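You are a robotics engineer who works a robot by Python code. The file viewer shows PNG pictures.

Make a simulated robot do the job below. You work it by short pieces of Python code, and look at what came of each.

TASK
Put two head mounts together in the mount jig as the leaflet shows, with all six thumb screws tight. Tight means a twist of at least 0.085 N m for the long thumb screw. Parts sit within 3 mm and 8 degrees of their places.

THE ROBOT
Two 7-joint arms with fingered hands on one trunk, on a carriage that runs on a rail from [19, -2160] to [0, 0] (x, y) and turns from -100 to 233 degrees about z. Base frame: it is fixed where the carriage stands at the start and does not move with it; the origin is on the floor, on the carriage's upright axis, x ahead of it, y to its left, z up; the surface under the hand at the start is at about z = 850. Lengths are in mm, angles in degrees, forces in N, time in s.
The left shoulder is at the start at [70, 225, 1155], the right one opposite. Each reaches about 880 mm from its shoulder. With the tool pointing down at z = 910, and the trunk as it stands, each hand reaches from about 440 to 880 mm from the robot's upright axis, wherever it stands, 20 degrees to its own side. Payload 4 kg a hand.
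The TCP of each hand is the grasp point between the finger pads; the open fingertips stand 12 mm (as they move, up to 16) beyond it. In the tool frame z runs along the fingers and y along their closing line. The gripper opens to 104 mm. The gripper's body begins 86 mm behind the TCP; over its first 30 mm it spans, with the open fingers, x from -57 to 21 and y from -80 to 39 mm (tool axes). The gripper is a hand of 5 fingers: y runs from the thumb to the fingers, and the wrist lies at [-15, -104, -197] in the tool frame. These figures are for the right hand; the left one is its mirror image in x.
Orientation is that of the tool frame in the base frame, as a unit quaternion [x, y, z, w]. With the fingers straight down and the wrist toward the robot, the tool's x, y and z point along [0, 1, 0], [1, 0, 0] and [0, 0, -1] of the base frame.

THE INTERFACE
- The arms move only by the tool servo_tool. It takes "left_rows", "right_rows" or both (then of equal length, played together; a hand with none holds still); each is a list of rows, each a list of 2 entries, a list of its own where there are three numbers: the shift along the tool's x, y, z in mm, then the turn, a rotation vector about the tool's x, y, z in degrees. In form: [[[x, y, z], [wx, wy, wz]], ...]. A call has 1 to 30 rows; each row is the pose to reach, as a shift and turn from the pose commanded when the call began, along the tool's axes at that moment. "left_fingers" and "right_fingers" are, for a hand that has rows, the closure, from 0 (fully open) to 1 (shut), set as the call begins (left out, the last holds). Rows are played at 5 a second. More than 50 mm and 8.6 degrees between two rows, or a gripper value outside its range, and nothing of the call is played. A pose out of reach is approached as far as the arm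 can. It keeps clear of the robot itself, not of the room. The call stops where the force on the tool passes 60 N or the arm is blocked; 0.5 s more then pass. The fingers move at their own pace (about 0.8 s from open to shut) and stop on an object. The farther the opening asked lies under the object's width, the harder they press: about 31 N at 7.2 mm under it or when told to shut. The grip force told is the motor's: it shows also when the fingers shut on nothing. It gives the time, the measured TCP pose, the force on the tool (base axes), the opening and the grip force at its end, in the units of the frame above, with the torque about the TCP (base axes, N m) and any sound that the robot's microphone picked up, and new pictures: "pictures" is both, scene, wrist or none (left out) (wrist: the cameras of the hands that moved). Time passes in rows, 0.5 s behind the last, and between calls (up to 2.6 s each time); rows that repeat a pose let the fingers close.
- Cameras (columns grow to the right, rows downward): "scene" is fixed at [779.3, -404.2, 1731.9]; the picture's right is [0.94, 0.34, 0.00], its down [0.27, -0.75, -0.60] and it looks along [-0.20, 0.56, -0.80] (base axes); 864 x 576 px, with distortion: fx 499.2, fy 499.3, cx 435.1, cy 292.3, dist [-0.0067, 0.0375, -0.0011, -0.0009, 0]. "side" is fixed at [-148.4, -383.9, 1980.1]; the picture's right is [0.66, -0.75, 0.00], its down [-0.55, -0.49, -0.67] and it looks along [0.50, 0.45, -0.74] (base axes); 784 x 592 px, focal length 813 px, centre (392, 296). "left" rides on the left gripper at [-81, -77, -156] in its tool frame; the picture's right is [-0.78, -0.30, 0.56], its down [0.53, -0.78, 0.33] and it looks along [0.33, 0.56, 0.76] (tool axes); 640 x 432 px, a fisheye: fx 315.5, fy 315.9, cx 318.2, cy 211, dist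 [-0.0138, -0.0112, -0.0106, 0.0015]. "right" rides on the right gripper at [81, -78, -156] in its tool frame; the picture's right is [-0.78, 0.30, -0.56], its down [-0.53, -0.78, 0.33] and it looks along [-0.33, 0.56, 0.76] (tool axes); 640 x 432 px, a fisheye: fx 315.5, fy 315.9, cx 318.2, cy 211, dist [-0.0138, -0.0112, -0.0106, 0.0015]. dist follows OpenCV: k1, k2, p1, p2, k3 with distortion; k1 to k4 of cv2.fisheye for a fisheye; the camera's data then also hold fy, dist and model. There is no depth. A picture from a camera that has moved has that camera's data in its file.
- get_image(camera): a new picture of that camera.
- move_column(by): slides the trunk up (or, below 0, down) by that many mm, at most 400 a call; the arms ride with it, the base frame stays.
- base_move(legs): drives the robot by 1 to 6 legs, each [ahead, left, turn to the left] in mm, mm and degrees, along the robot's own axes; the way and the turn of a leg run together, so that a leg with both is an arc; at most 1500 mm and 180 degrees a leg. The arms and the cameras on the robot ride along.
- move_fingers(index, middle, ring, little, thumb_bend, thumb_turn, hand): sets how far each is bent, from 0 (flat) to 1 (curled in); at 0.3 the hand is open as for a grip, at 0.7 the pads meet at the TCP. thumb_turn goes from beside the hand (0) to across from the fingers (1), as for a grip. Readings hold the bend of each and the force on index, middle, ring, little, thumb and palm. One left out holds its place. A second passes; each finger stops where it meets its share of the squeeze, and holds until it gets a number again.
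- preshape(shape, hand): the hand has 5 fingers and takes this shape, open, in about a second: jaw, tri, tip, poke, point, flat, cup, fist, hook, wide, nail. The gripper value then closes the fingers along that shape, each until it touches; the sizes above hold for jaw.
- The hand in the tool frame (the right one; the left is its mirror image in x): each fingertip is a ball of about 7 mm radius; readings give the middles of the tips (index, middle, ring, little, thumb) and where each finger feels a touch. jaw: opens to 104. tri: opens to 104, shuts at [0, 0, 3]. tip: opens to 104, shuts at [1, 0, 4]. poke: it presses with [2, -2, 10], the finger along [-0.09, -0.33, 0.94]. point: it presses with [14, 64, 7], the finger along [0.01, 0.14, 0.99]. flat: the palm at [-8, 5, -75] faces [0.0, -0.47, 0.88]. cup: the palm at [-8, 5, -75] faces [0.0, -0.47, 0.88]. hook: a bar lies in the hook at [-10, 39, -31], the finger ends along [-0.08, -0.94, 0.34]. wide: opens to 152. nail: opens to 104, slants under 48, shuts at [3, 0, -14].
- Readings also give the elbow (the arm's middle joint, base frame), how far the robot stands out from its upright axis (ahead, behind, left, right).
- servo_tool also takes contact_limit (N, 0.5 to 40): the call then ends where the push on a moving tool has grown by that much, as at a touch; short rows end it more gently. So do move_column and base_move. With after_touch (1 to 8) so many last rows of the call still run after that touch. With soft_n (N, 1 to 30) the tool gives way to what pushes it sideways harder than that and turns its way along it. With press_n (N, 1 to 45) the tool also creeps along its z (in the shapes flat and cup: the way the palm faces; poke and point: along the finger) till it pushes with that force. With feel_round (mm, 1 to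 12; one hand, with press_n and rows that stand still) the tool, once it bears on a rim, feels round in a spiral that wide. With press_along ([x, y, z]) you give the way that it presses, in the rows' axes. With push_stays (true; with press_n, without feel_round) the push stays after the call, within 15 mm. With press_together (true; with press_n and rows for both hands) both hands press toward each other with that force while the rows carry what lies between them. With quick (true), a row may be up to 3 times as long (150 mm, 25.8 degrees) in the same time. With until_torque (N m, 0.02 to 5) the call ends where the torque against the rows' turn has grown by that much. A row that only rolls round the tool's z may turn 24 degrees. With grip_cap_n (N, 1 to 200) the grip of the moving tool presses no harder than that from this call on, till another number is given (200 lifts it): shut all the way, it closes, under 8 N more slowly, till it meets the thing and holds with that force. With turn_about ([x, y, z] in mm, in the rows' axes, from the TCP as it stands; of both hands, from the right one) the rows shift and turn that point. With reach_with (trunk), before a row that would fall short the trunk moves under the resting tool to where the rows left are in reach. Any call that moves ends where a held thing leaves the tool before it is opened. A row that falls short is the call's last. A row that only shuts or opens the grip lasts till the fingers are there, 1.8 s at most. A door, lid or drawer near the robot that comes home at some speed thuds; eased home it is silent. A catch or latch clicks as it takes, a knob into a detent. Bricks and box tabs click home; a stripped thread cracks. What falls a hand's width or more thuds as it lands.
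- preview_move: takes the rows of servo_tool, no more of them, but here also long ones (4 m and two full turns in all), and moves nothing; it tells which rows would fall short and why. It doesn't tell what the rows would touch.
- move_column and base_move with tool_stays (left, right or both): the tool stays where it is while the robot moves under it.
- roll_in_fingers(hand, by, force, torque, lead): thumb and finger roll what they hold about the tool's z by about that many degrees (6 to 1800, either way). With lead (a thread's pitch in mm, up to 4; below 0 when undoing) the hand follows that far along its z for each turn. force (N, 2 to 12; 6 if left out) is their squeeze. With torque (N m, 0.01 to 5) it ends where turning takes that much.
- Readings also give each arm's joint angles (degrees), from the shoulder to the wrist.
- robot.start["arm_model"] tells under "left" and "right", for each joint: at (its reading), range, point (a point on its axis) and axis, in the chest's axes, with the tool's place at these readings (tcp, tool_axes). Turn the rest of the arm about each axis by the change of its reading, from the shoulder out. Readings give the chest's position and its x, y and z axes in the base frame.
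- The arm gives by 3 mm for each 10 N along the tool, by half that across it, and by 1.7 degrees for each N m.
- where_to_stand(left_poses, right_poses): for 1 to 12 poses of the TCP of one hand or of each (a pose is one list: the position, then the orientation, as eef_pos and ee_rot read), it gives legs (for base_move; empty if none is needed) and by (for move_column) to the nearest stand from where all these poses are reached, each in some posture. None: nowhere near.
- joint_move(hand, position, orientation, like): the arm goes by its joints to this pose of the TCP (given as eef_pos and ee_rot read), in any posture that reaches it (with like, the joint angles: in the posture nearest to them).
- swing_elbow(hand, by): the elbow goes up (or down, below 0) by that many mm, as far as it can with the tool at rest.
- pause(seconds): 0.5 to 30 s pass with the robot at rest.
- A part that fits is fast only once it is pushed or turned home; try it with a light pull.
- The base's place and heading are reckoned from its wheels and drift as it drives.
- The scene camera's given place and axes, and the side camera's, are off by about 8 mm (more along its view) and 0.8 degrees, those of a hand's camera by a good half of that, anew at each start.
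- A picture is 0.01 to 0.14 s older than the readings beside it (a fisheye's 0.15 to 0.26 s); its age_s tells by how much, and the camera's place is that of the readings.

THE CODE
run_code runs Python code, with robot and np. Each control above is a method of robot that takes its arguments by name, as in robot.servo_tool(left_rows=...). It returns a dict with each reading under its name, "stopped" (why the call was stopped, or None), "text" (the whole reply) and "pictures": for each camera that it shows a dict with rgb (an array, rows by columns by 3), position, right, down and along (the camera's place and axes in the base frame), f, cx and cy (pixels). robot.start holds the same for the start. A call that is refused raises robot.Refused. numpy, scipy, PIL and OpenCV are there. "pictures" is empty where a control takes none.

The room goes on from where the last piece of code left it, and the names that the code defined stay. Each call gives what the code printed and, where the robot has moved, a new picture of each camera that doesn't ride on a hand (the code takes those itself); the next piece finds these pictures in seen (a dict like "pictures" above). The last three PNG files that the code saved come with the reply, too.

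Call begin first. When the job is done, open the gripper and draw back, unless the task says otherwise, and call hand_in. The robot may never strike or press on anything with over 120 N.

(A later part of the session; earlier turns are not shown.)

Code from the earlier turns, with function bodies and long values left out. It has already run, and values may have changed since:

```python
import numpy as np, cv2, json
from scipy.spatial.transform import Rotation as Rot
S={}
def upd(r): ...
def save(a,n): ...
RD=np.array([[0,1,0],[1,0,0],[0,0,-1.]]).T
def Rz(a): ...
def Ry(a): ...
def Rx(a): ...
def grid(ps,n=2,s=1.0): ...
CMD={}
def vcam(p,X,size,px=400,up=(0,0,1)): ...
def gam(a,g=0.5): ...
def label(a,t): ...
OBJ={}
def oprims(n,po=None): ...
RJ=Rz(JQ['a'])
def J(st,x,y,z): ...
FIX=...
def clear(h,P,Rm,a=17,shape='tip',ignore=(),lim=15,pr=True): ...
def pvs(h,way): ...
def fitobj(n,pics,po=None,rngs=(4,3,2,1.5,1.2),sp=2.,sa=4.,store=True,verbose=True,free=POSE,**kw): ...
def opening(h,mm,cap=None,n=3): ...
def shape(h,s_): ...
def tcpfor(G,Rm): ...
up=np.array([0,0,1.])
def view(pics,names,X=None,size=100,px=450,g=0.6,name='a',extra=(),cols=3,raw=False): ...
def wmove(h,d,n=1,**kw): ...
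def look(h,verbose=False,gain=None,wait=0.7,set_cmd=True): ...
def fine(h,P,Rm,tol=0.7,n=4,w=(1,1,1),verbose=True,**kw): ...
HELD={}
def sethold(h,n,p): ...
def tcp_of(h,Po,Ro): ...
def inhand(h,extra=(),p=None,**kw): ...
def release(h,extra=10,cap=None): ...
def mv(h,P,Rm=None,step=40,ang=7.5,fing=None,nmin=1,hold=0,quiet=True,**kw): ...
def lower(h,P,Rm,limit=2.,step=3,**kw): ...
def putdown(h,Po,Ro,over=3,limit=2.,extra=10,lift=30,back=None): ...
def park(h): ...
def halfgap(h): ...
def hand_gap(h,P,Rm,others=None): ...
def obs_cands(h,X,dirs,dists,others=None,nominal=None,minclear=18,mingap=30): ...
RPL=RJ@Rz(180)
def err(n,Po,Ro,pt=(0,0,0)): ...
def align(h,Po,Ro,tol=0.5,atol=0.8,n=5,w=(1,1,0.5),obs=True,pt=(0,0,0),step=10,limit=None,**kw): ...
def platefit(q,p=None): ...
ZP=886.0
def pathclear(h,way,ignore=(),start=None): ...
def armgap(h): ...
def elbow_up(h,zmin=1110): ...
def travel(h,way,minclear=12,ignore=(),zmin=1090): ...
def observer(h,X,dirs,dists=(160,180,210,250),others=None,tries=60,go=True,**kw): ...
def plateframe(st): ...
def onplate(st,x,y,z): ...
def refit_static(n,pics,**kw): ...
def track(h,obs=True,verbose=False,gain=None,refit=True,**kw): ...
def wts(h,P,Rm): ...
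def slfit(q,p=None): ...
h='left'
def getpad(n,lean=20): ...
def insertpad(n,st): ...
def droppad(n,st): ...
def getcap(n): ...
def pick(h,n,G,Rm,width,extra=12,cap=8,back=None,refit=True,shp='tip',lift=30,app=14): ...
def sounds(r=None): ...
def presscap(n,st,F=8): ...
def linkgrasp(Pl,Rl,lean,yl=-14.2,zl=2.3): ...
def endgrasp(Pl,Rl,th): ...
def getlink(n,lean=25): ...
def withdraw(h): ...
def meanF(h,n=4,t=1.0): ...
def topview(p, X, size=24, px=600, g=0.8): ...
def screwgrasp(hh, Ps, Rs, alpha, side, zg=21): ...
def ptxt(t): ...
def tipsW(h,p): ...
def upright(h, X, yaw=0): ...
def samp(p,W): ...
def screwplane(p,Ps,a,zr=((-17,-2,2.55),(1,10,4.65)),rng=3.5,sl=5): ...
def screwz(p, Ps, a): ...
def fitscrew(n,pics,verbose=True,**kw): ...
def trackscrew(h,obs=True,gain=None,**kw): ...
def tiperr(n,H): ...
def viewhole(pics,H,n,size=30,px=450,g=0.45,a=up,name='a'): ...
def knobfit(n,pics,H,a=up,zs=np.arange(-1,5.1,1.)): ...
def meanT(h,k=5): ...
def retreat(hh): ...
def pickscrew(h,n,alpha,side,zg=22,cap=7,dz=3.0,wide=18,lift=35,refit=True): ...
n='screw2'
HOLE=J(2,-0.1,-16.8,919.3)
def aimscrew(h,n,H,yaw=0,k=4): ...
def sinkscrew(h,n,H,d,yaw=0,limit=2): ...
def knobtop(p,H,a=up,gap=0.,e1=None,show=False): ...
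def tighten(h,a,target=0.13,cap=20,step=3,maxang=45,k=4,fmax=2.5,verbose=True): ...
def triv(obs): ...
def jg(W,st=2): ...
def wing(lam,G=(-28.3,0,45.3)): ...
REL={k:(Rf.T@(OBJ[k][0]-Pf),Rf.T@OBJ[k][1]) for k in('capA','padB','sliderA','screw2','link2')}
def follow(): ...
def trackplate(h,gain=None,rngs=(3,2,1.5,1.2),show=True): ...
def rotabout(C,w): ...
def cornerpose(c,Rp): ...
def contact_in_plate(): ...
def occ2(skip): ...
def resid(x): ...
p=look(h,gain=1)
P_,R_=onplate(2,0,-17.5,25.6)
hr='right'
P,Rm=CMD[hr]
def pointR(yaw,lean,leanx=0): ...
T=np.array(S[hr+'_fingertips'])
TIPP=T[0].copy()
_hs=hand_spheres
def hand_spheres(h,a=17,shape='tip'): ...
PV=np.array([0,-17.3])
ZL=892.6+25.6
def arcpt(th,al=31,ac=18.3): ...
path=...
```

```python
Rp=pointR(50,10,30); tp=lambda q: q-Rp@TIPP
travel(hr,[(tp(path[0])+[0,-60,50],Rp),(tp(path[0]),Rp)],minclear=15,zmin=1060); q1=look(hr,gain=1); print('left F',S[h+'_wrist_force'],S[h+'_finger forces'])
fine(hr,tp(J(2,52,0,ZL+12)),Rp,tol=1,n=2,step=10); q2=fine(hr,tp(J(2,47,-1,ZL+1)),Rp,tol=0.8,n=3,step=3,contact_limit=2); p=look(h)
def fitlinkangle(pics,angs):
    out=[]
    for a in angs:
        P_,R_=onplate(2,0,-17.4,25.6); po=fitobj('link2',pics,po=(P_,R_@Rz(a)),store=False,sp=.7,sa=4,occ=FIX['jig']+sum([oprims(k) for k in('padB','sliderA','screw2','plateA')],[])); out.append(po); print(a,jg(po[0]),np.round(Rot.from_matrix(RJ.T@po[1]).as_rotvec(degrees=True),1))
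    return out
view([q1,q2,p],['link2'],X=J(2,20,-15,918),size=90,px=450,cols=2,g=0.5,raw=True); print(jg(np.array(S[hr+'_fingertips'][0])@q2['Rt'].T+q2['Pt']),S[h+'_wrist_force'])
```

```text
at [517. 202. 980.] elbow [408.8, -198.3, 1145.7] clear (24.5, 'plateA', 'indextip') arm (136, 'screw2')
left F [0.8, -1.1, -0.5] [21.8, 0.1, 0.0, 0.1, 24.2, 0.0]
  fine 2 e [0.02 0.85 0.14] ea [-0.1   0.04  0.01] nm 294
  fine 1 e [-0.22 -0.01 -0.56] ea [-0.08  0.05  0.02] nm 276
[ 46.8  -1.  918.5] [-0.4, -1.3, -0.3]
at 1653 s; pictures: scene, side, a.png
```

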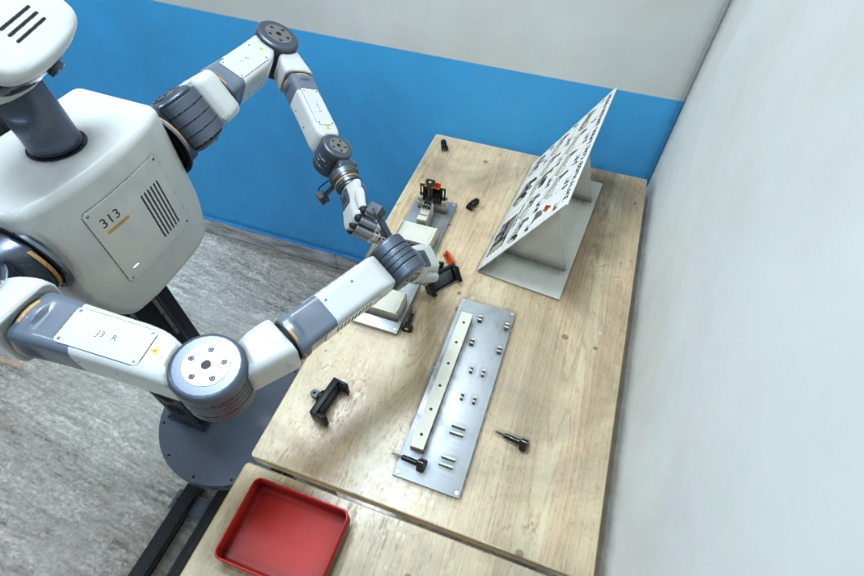

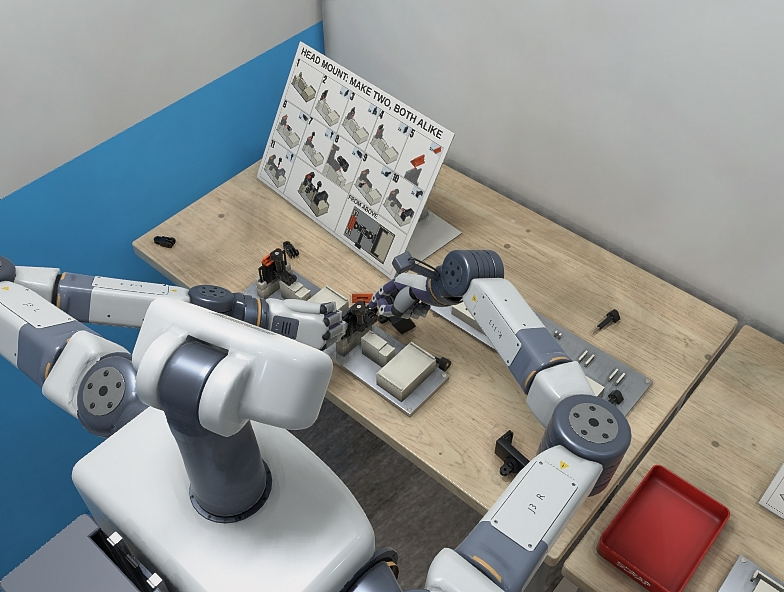

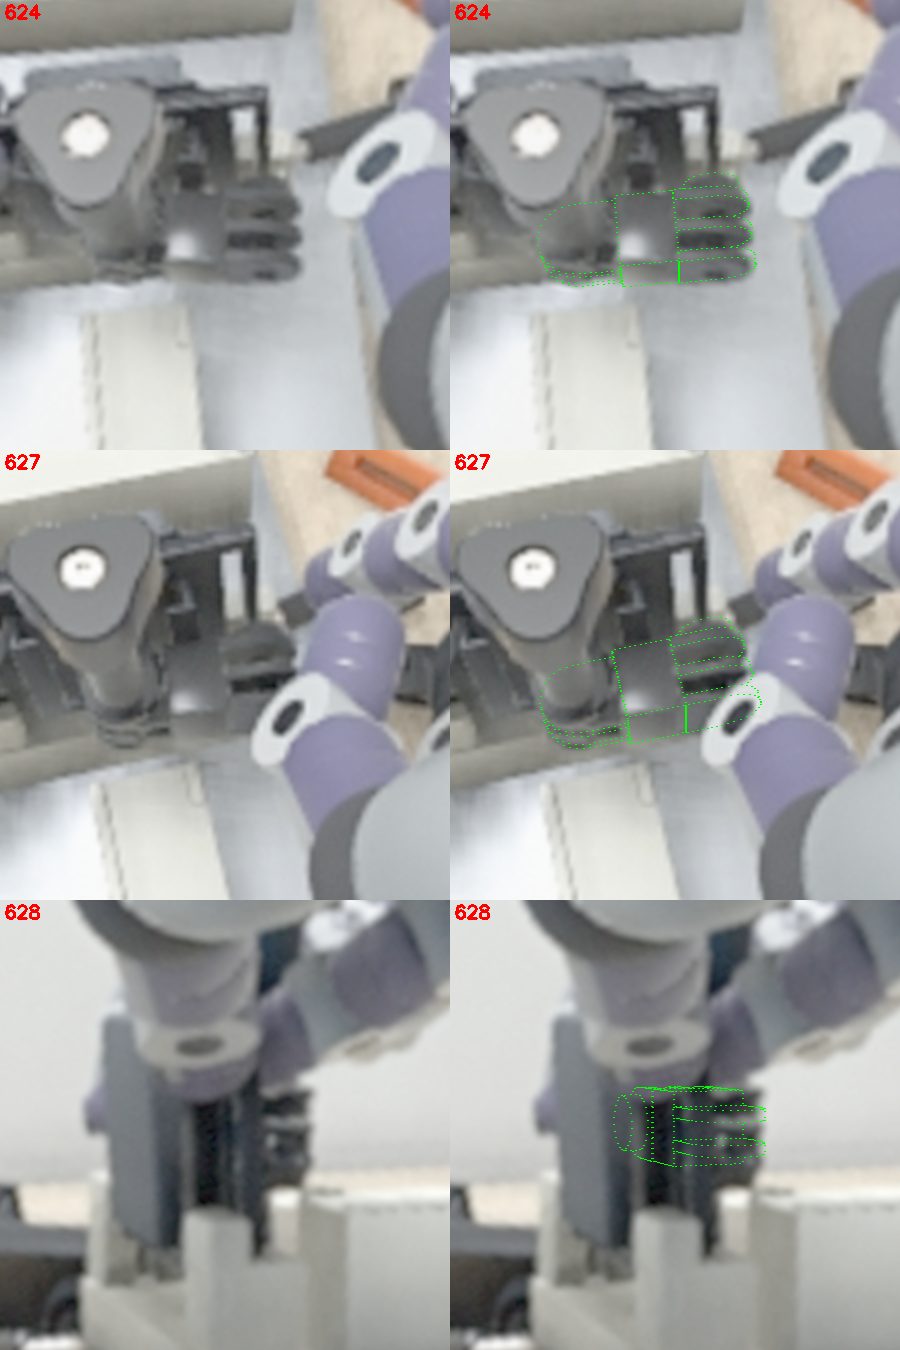

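```python
for q in [J(2,42,-4.5,ZL+.5),J(2,40.3,-10,ZL+.5),arcpt(65,34),arcpt(52,32)]:
    r=mv(hr,tp(q),Rp,step=1.5,contact_limit=2.5); q2=look(hr,gain=1 if r['stopped'] else None); print(jg(np.array(S[hr+'_fingertips'][0])@q2['Rt'].T+q2['Pt']),'R',S[hr+'_wrist_force'],S[hr+'_finger forces'][0],'L',S[h+'_wrist_force'],S[h+'_wrist_torque'],sounds(r))
    if r['stopped']: break
p=look(h); view([q2,p],['link2'],X=J(2,15,-20,918),size=90,px=450,cols=2,g=0.5,raw=True)
```

```text
[ 41.7  -4.9 918. ] R [0.2, 0.8, 0.2] 0.0 L [-0.1, -1.0, -0.3] [-0.02, 0.04, -0.02] []
[ 39.8  -9.7 918.9] R [0.3, -0.3, 1.0] 0.1 L [-0.5, -1.3, -0.6] [0.0, 0.02, -0.01] []
[ 39.1 -13.8 918.5] R [0.9, 0.3, 0.4] 1.1 L [1.0, -0.9, -1.1] [-0.02, -0.01, -0.02] []
[ 35.9 -22.3 919.5] R [-0.5, 0.4, -0.3] 0.1 L [0.4, -2.1, -0.3] [0.02, -0.01, 0.0] []
at 1662 s; pictures: scene, side, a.png
```

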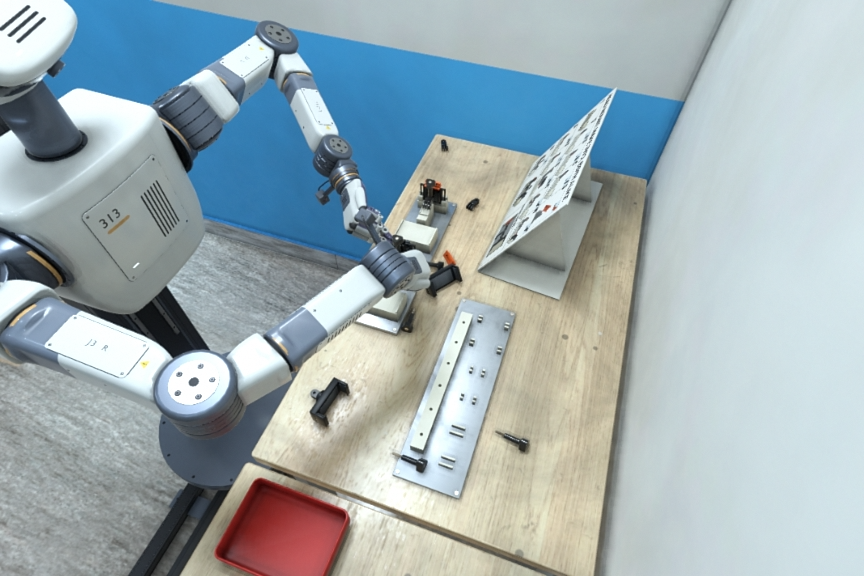

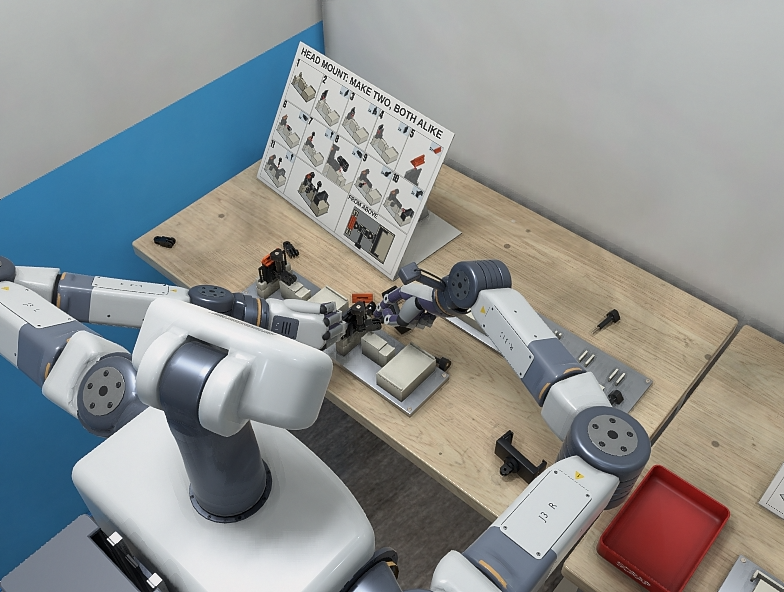

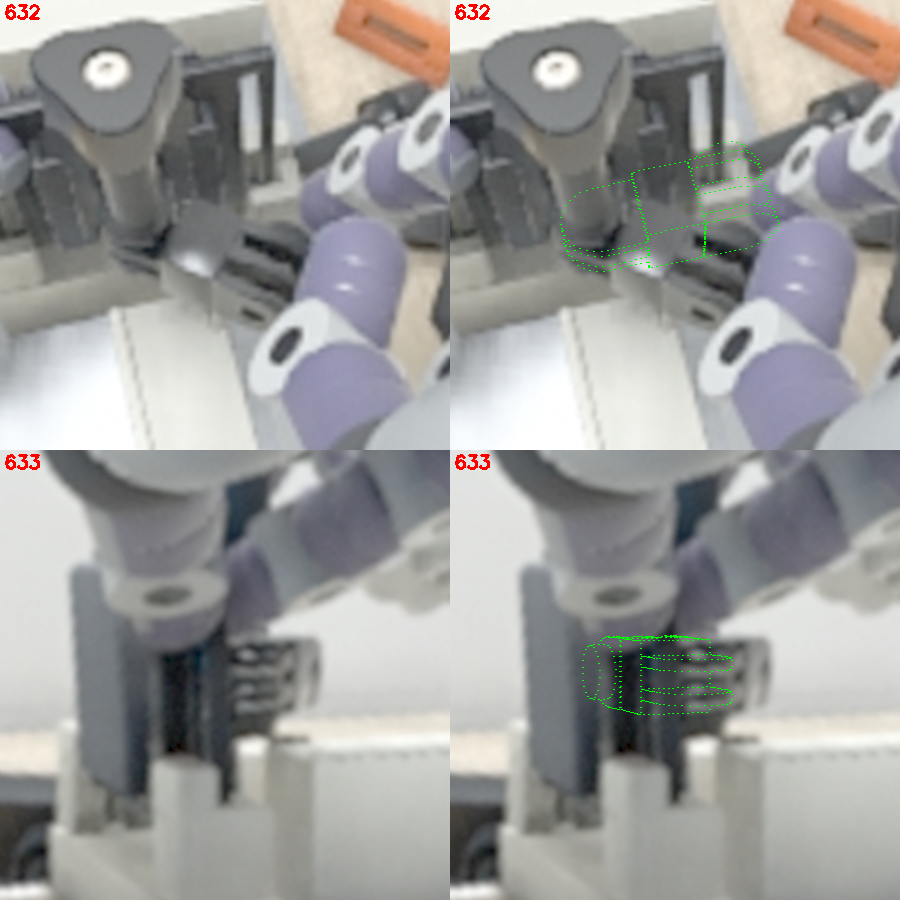

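```python
for q in [arcpt(40,30),arcpt(28,29),arcpt(16,28),arcpt(7,28)]:
    r=mv(hr,tp(q),Rp,step=1.5,contact_limit=2.5); q2=look(hr,gain=1 if r['stopped'] else None); print(jg(np.array(S[hr+'_fingertips'][0])@q2['Rt'].T+q2['Pt']),'R',S[hr+'_wrist_force'],S[hr+'_finger forces'][0],'L',S[h+'_wrist_force'],sounds(r))
    if r['stopped']: break
p=look(h); o=fitlinkangle([q2,p],[0,6,12]); OBJ['link2']=o[1]; view([q2,p],['link2'],X=J(2,5,-28,918),size=80,px=500,cols=2,g=0.5,raw=True)
```

```text
[ 32.5 -29.  918.5] R [-0.7, 0.7, -0.2] 0.1 L [1.3, -2.1, -0.4] []
[ 28.2 -34.3 919.4] R [0.6, -0.6, 0.0] 0.0 L [-0.1, -1.2, -0.9] []
[ 24.8 -39.6 918.7] R [-0.6, -0.1, 0.3] 0.1 L [-0.7, -0.8, 0.2] []
[ 21.5 -43.4 918.9] R [0.5, 0.1, -0.4] 0.0 L [0.7, -1.4, -0.8] []
  fit link2 n 199 med 0.31 d [0.51 2.15 0.35] da [ 1.2 -1.9 -4.9] sd [0.12 0.21 0.17 0.6  0.95 0.48]
0 [  1.7 -15.2 918.8] [ 1.2 -1.9 -4.9]
  fit link2 n 189 med 0.25 d [ 0.48  0.93 -0.14] da [1.7 0.7 1.9] sd [0.13 0.18 0.16 0.58 0.93 0.49]
6 [  0.  -16.6 918.5] [1.7 0.6 7.9]
  fit link2 n 209 med 0.33 d [-1.02  0.04  0.75] da [ 3.6 -6.5 -1. ] sd [0.13 0.23 0.14 0.57 0.84 0.53]
12 [ -0.8 -17.3 919.3] [ 2.9 -6.8 11. ]
at 1671 s; pictures: scene, side, a.png
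```

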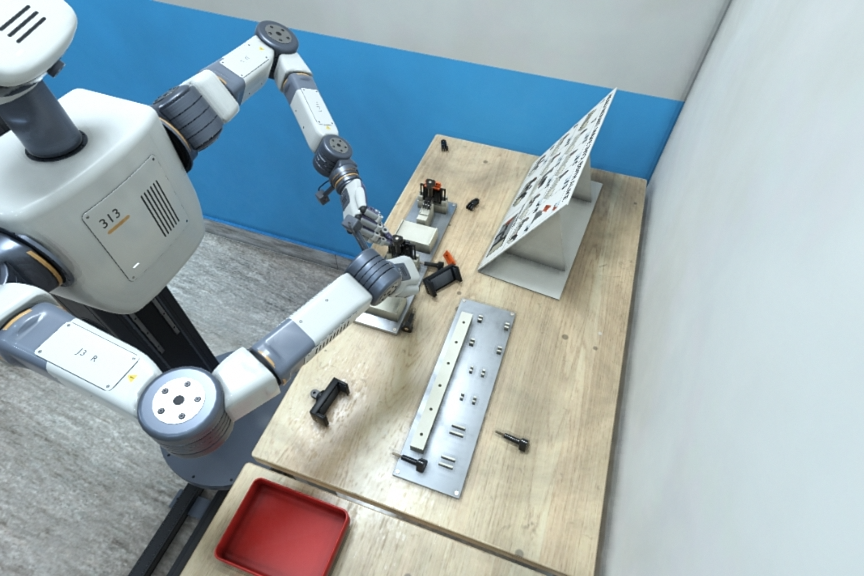

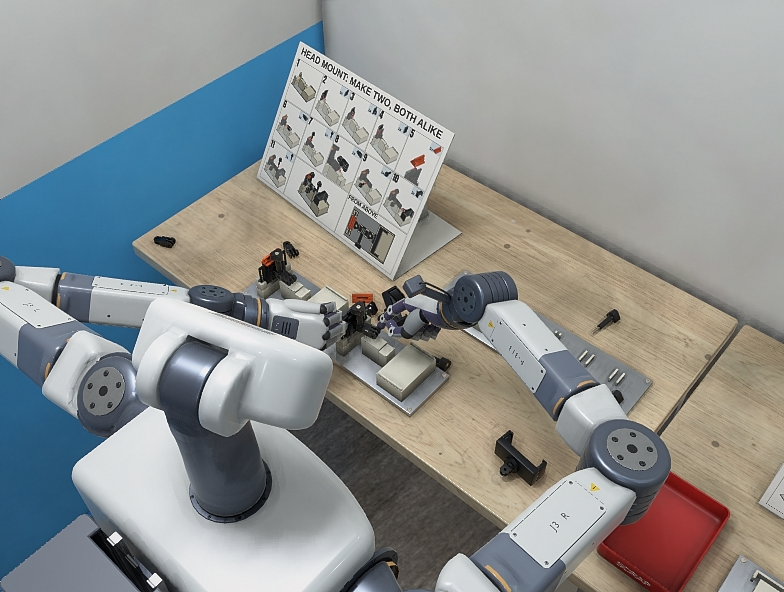

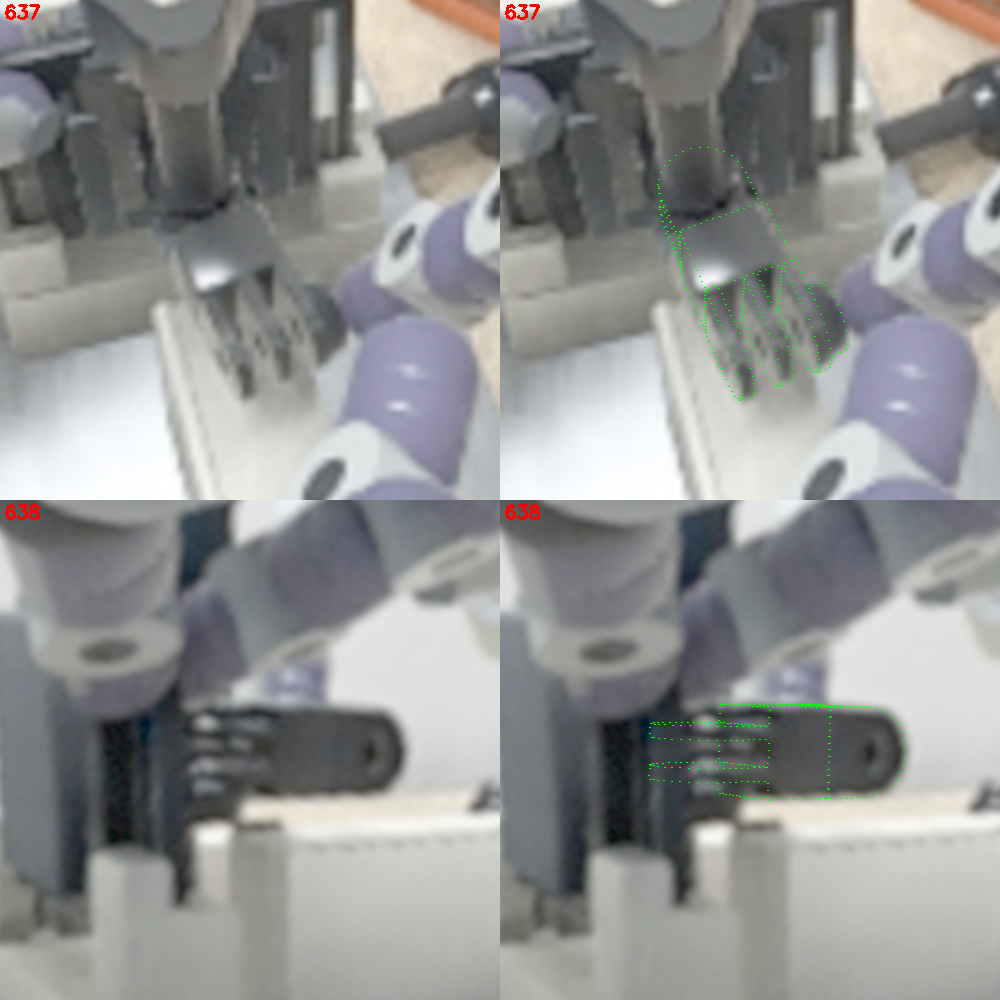

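```python
q=J(2,18.2,-44.5,ZL+.5); r=mv(hr,tp(q),Rp,step=0.8,contact_limit=2.5); q2=look(hr); print(jg(np.array(S[hr+'_fingertips'][0])@q2['Rt'].T+q2['Pt']))
wmove(hr,[8,0,6],3); q3=look(hr); p=look(h); o=fitlinkangle([q2,q3,p],[-2,1,4]); OBJ['link2']=o[1]; view([q3,p],['link2'],X=J(2,5,-28,918),size=80,px=500,cols=2,g=0.5,raw=True)
```

```text
[ 17.9 -44.5 919. ]
  fit link2 n 461 med 0.29 d [-0.01  1.03  0.65] da [ 2.6 -5.3  5.6] sd [0.05 0.14 0.12 0.5  0.54 0.25]
-2 [ -1.4 -16.6 919.3] [ 2.7 -5.2  3.6]
  fit link2 n 458 med 0.29 d [-0.73  0.95  0.64] da [ 2.8 -5.2  2.6] sd [0.06 0.15 0.12 0.51 0.54 0.25]
1 [ -1.4 -16.6 919.3] [ 2.7 -5.2  3.6]
  fit link2 n 457 med 0.29 d [-1.46  0.83  0.64] da [ 2.9 -5.1 -0.4] sd [0.06 0.15 0.12 0.51 0.53 0.25]
4 [ -1.4 -16.6 919.3] [ 2.7 -5.2  3.6]
at 1675 s; pictures: scene, side, a.png
```

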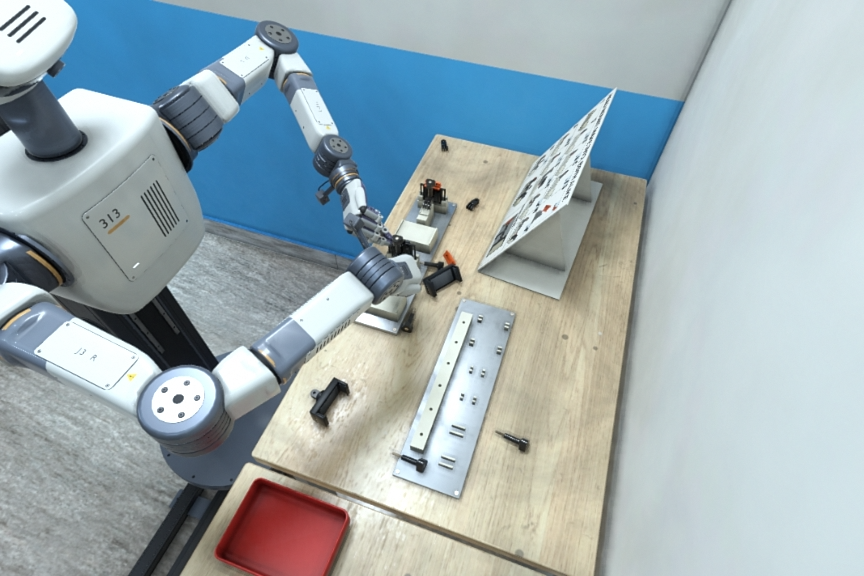

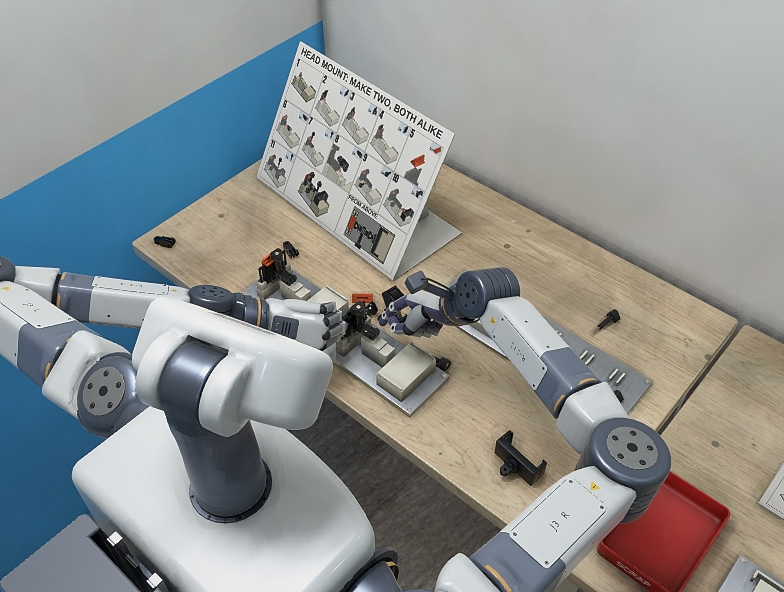

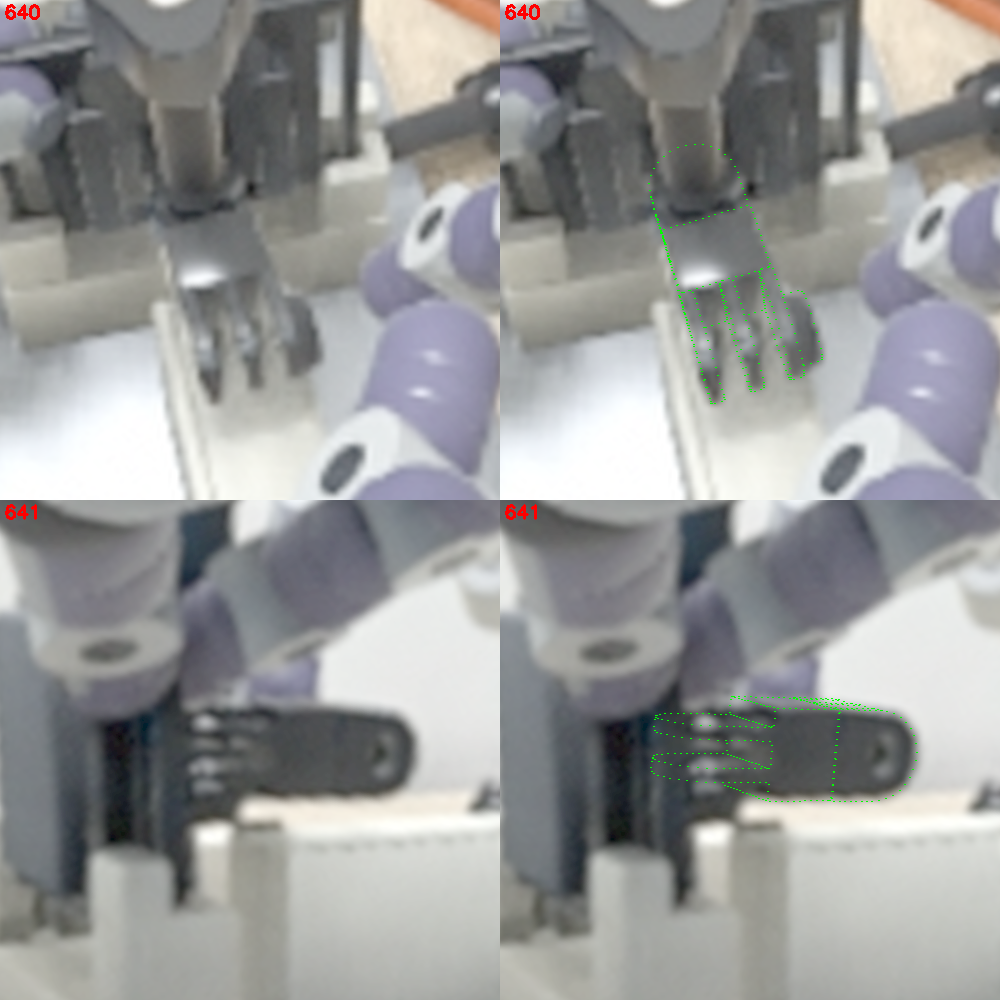

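```python
wmove(hr,[15,-5,25],3)
P0,R0_=CMD[h]; r=mv(h,P0+[0,-0.3,-8.5],R0_,step=0.8,contact_limit=3); p=look(h,gain=1); print(p['Pt']-P0,S[h+'_wrist_force'],sounds(r))
q3=look(hr); view([q3,p],[],X=J(2,5,-15,910),size=90,px=550,cols=2,g=0.5,raw=True)
```

```text
[resync] err 2.1 mm 0.1 deg pos [452.  260.3 929.9] F [-0.4, -0.6, 1.6] T [0.02, -0.03, -0.02] stopped in row 11 (left hand): the force on the tool changed by as much as was asked; the commanded 
[-0.078 -0.215 -5.82 ] [0.6, -1.7, 0.2] []
at 1680 s; pictures: scene, side, a.png
```

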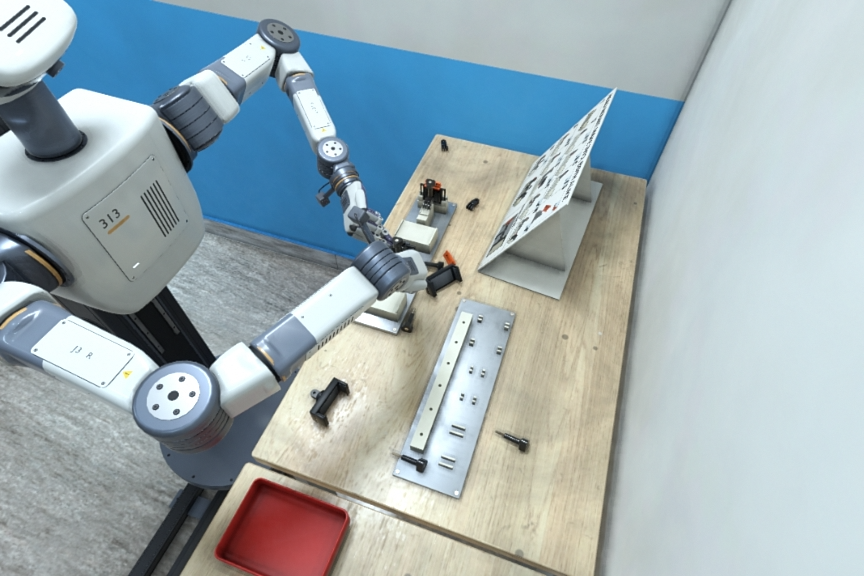

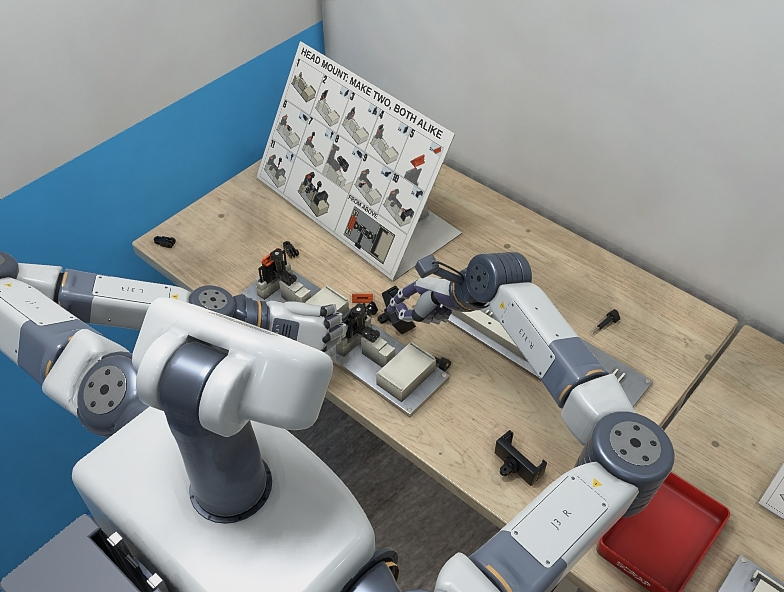

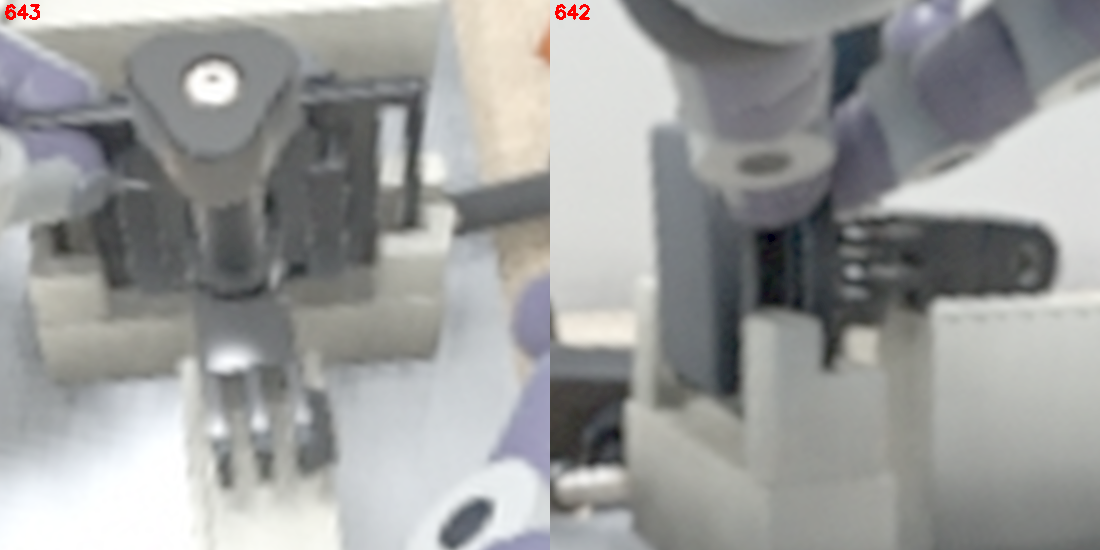

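```python
opening(h,6,n=4); opening(h,16,n=3); HELD.pop(h,None); print(sounds(),S[h+'_wrist_force']); P0,R0_=CMD[h]; r=mv(h,P0-25*R0_[:,2],R0_,step=3,contact_limit=3); p1=look(h,gain=1); mv(h,CMD[h][0]+[-10,0,70],R0_); p2=look(h,gain=1); q3=look(hr)
OBJ['plateA']=(J(2,0,0,ZP),RPL); P_,R_=onplate(2,0,-17.3,25.6); REL['link2']=(np.array([0,-17.3,25.6]),np.eye(3)); follow(); pics=[p1,p2,q3]
fitobj('plateA',pics,sp=1,sa=2,rngs=(2,1.5,1.2),occ=occ2('plateA')); follow(); print('plate',err('plateA',J(2,0,0,ZP),RPL))
fitobj('link2',pics,sp=1,sa=2,occ=occ2('link2')); print('link',err('link2',J(2,0,0,0),RJ)); knobfit(n,pics,HOLE); knobtop(q3,HOLE)
view([p2,q3],['plateA','padB','sliderA','link2',n],X=J(2,0,-12,920),size=100,px=550,cols=2,g=0.5,raw=True)
```

```text
[] [0.1, -0.3, -0.1]
  [resync] err 21.1 mm 0.1 deg pos [425.7 262.4 991.1] F [0.6, -0.4, -0.5] T [0.01, -0.01, -0.03] 
  fit plateA n 519 med 0.33 d [-0.32 -0.08 -0.03] da [-0.4 -0.2  0.5] sd [0.07 0.09 0.1  0.27 0.22 0.3 ]
plate (array([-0.249, -0.298, -0.04 ]), array([-0.44 , -0.155,  0.523]))
  fit link2 n 400 med 0.25 d [-0.14  0.57  0.01] da [-0.2  2.3  3.8] sd [0.1  0.13 0.09 0.51 0.57 0.42]
link (array([ -1.225, -16.981, 911.758]), array([-0.563,  2.173,  4.366]))
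  knob: gap 0.50 angle 29 off [-0.6 -1.6 38. ] n 282 med 0.27
  knobtop centre [-0.8 -1.4] lobe 28.0 r0 10.2 sc 0.108
at 1688 s; pictures: scene, side, a.png
```

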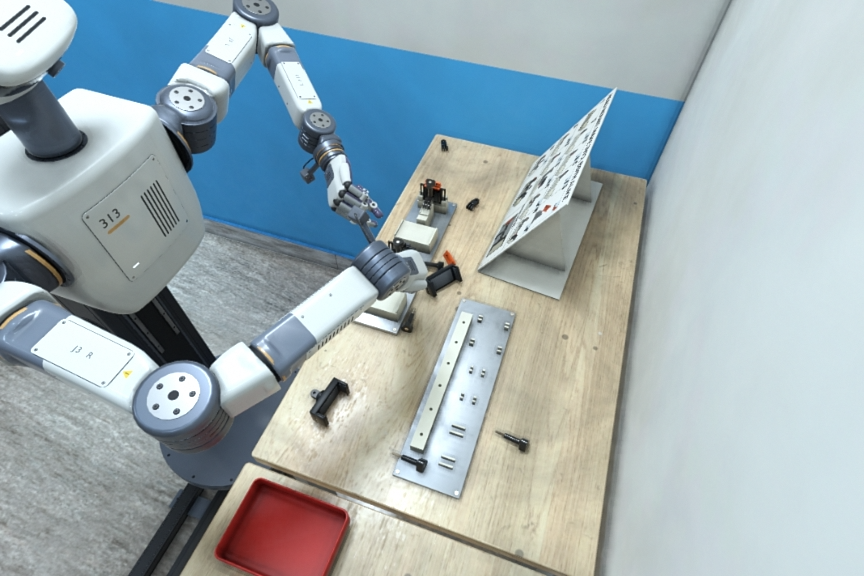

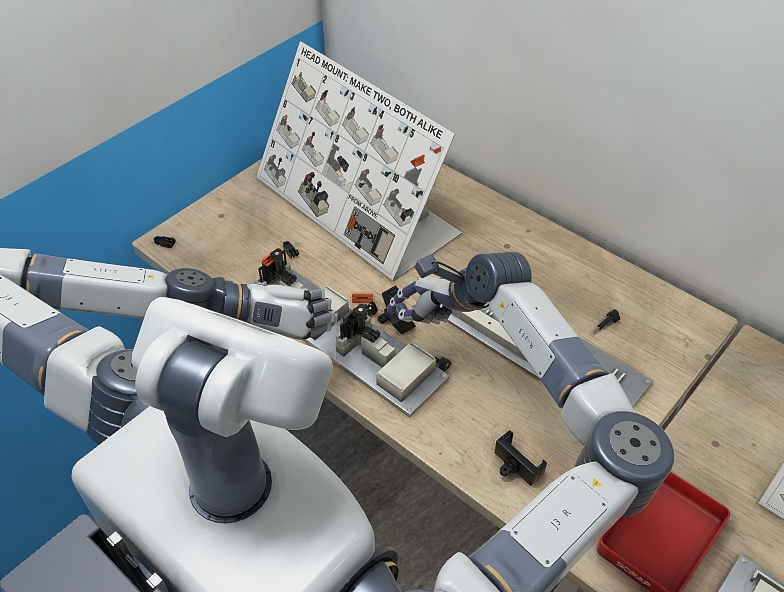

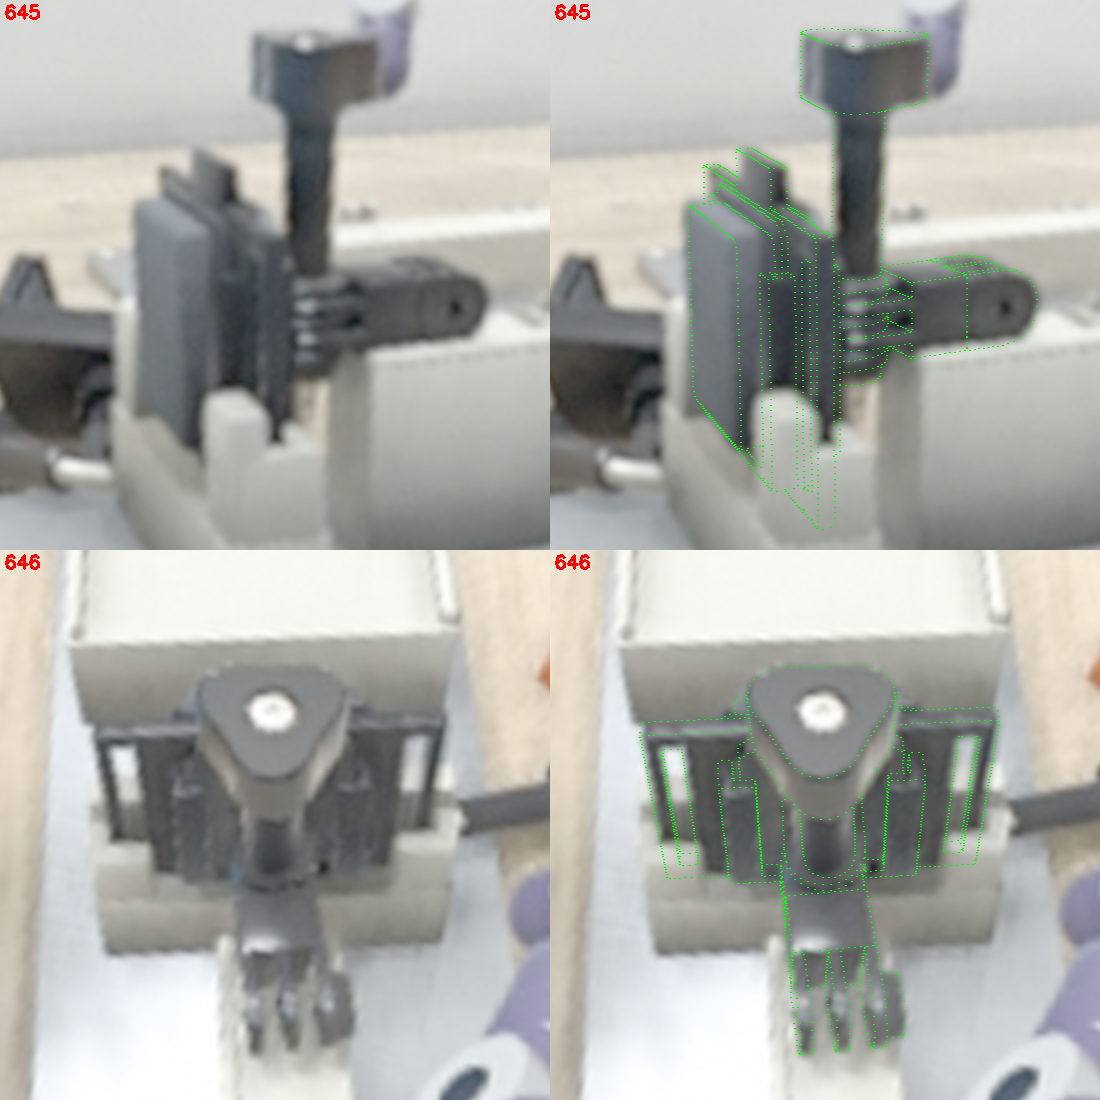

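```python
fine(hr,tp(J(2,23,-45,915)),Rp,tol=0.8,n=2,step=6); r=mv(hr,tp(J(2,16.6,-45,914.5)),Rp,step=0.8,contact_limit=2); q2=look(hr); print(jg(np.array(S[hr+'_fingertips'][0])@q2['Rt'].T+q2['Pt']))
wmove(hr,[15,-3,25],3); q3=look(hr); p2=look(h); fitobj('link2',[q2,q3,p2],sp=1,sa=2,occ=occ2('link2')); print('link',err('link2',J(2,0,0,0),RJ))
wmove(hr,[0,0,70]); q4=look(hr,gain=1)
way=[(np.array([440,280,1030.]),CMD[h][1]),(np.array([480,400,1050.]),Rz(-45)@RD),(np.array([500,440,1050.]),RD)]; print(pvs(h,way)); mv(hr,CMD[hr][0]+[20,-80,20]); 
travel(h,way,minclear=20); retreat(hr); shape(hr,'tip'); opening(hr,18)
opening(h,48); mv(h,[570,330,990],RD); p1=look(h,gain=1); mv(h,[575,320,960],Rz(-45)@RD); p2=look(h,gain=1)
Xc=np.array([565,315,855.]); save(grid([label(gam(vcam(q,Xc,110,500)['rgb'],0.6),q['id']) for q in (q3,q4,p1,p2)],2),'a')
```

```text
fine 2 e [-0.31  0.35 -0.76] ea [-0.04  0.03  0.03] nm 207
[ 16.2 -44.7 915.2]
  fit link2 n 423 med 0.36 d [-0.04 -0.29 -0.09] da [-0.9 -1.4 -5.4] sd [0.07 0.14 0.16 0.76 0.55 0.31]
link (array([  0.038, -17.072, 911.391]), array([-1.426,  0.846, -1.014]))
ok
  at [ 500.  440. 1050.] elbow [138.1, 413.6, 1438.7] clear (99,) arm (230, 'screw3')
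parked [111.9, 79.6, -92.0, 124.0, -102.0, 77.2, -134.3]
  [resync] err 110.5 mm 0.7 deg pos [ 517.   415.3 1036. ] F [0.1, 0.3, 1.0] T [-0.03, -0.01, 0.0]
at 1719 s; pictures: scene, side, a.png
```

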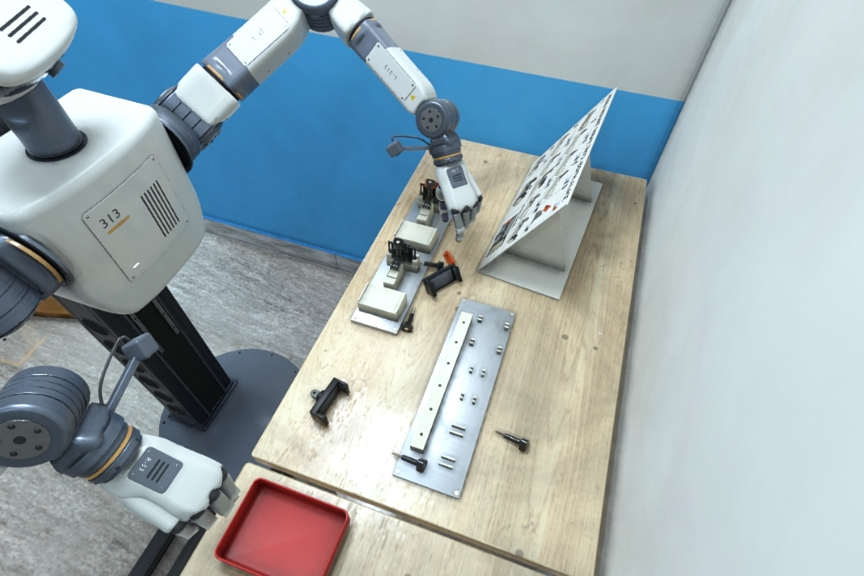

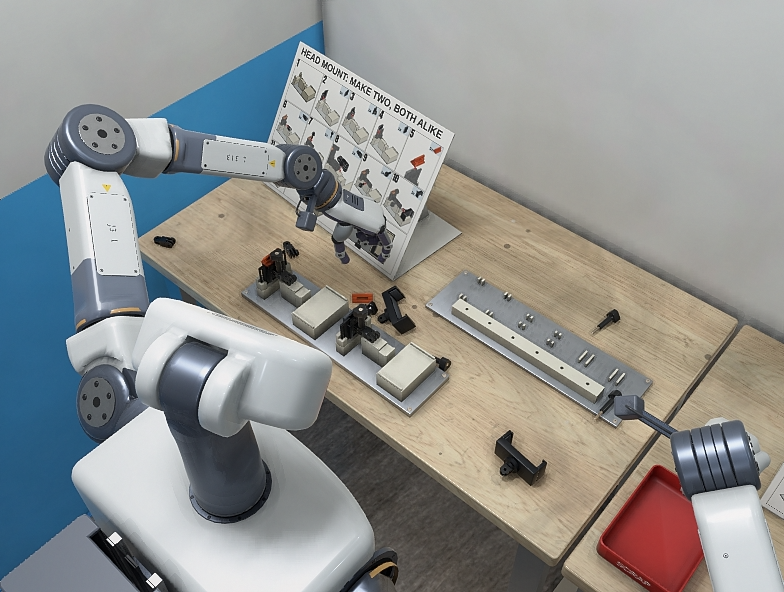

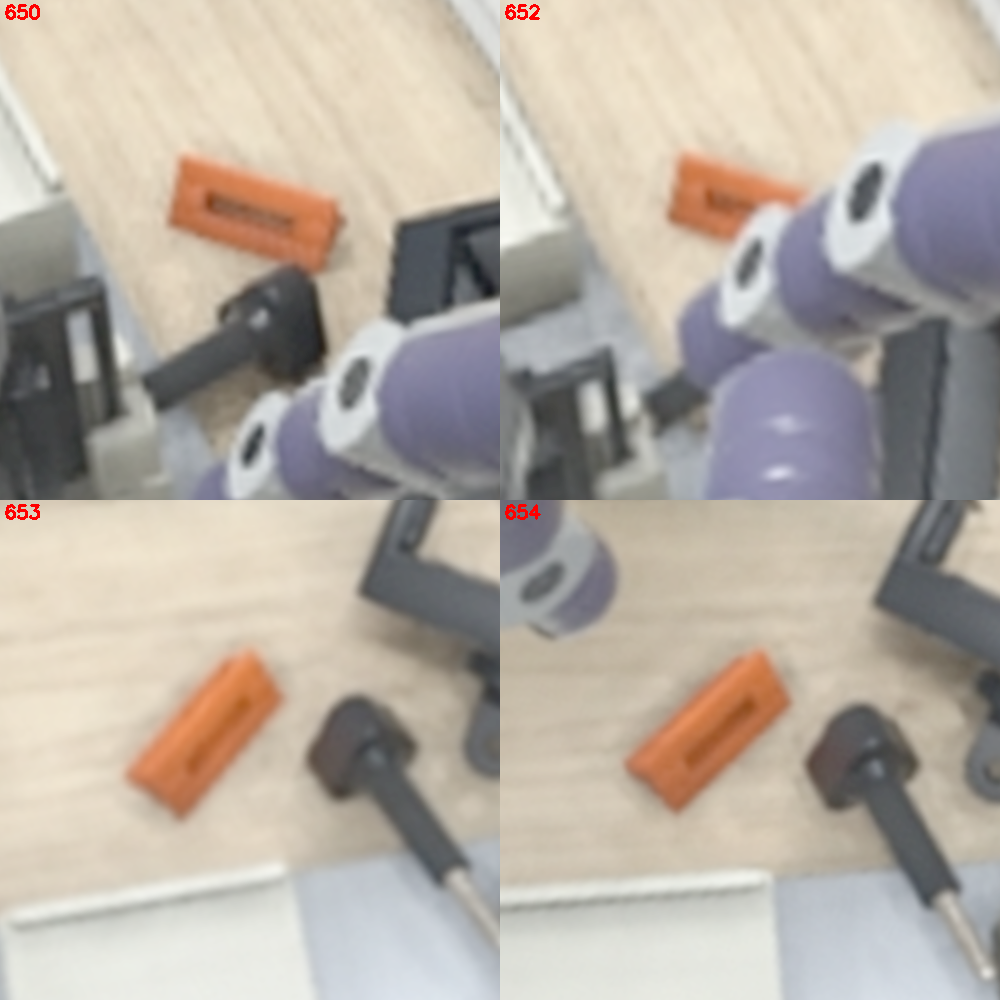

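```python
print(S['left_elbow'],S['left_joint angles'])
for i in range(2):
    if S['left_elbow'][2]>1220: upd(robot.swing_elbow(hand='left',by=-150)); print(S['left_elbow'],S['left_joint angles'],armgap(h))
pics=[q3,p1,p2]; Vc=[vcam(q,Xc,110,500) for q in pics]
A_=triv([(Vc[0],(181,154)),(Vc[1],(128,275)),(Vc[2],(127,266))]); B_=triv([(Vc[0],(338,200)),(Vc[1],(250,147)),(Vc[2],(262,148))]); print(A_,B_)
ex=B_-A_; ex[2]=0; ex/=np.linalg.norm(ex); side=np.cross(up,ex); print(ex,side)
ez=side*np.cos(np.radians(31))-up*np.sin(np.radians(31)); Rc=np.stack([ex,np.cross(ez,ex),ez],1); sgn=np.sign(Rc[2,1]); Pc=(A_+B_)/2-sgn*8.65*Rc[:,1]
OBJ['capA']=(Pc,Rc); fitobj('capA',pics,sp=2,sa=6); fitobj('capA',pics,sp=1,sa=3,rngs=(2,1.5,1.2)); print(OBJ['capA'], np.vstack(oprims('capA'))[:,2].min())
fitobj('screw0',pics,sp=1,sa=2,occ=FIX['jig']); fitobj('clampA',pics,sp=1,sa=2)
view(pics,['capA','screw0','clampA'],X=Xc+[0,-20,5],size=120,px=450,cols=2,g=0.6,raw=True)
```

```text
[238.6, 485.7, 1303.7] [-44.7, 128.9, 21.9, 95.1, -32.4, 29.8, 133.0]
[218.9, 525.1, 1217.9] [-65.9, 115.2, 56.9, 95.1, -65.1, 43.7, 153.4] (139, 'screw2')
[560.702 341.936 861.907] [584.387 311.283 865.982]
[ 0.611 -0.791  0.   ] [ 0.791  0.611 -0.   ]
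  fit capA n 452 med 0.23 d [-1.04 -2.28  1.8 ] da [-4.   2.2  3.2] sd [0.16 0.1  0.32 1.21 1.06 0.63]
  fit capA n 453 med 0.24 d [-0.03 -0.02  0.08] da [-0. -0.  0.] sd [0.15 0.1  0.3  1.13 1.   0.57]
(array([568.289, 321.598, 858.826]), array([[ 0.656, -0.419,  0.628],
       [-0.755, -0.396,  0.523],
       [ 0.03 , -0.817, -0.576]])) 848.8046441849158
  fit screw0 n 520 med 0.19 d [ 0.23  0.27 -0.09] da [ 0.  -0.1 -0.9] sd [0.15 0.1  0.19 1.05 0.58 0.32]
  fit clampA n 982 med 0.26 d [ 0.22 -0.01 -0.21] da [-0.5 -0.9 -0. ] sd [0.11 0.07 0.19 0.23 0.22 0.14]
at 1720 s; pictures: scene, side, a.png
```

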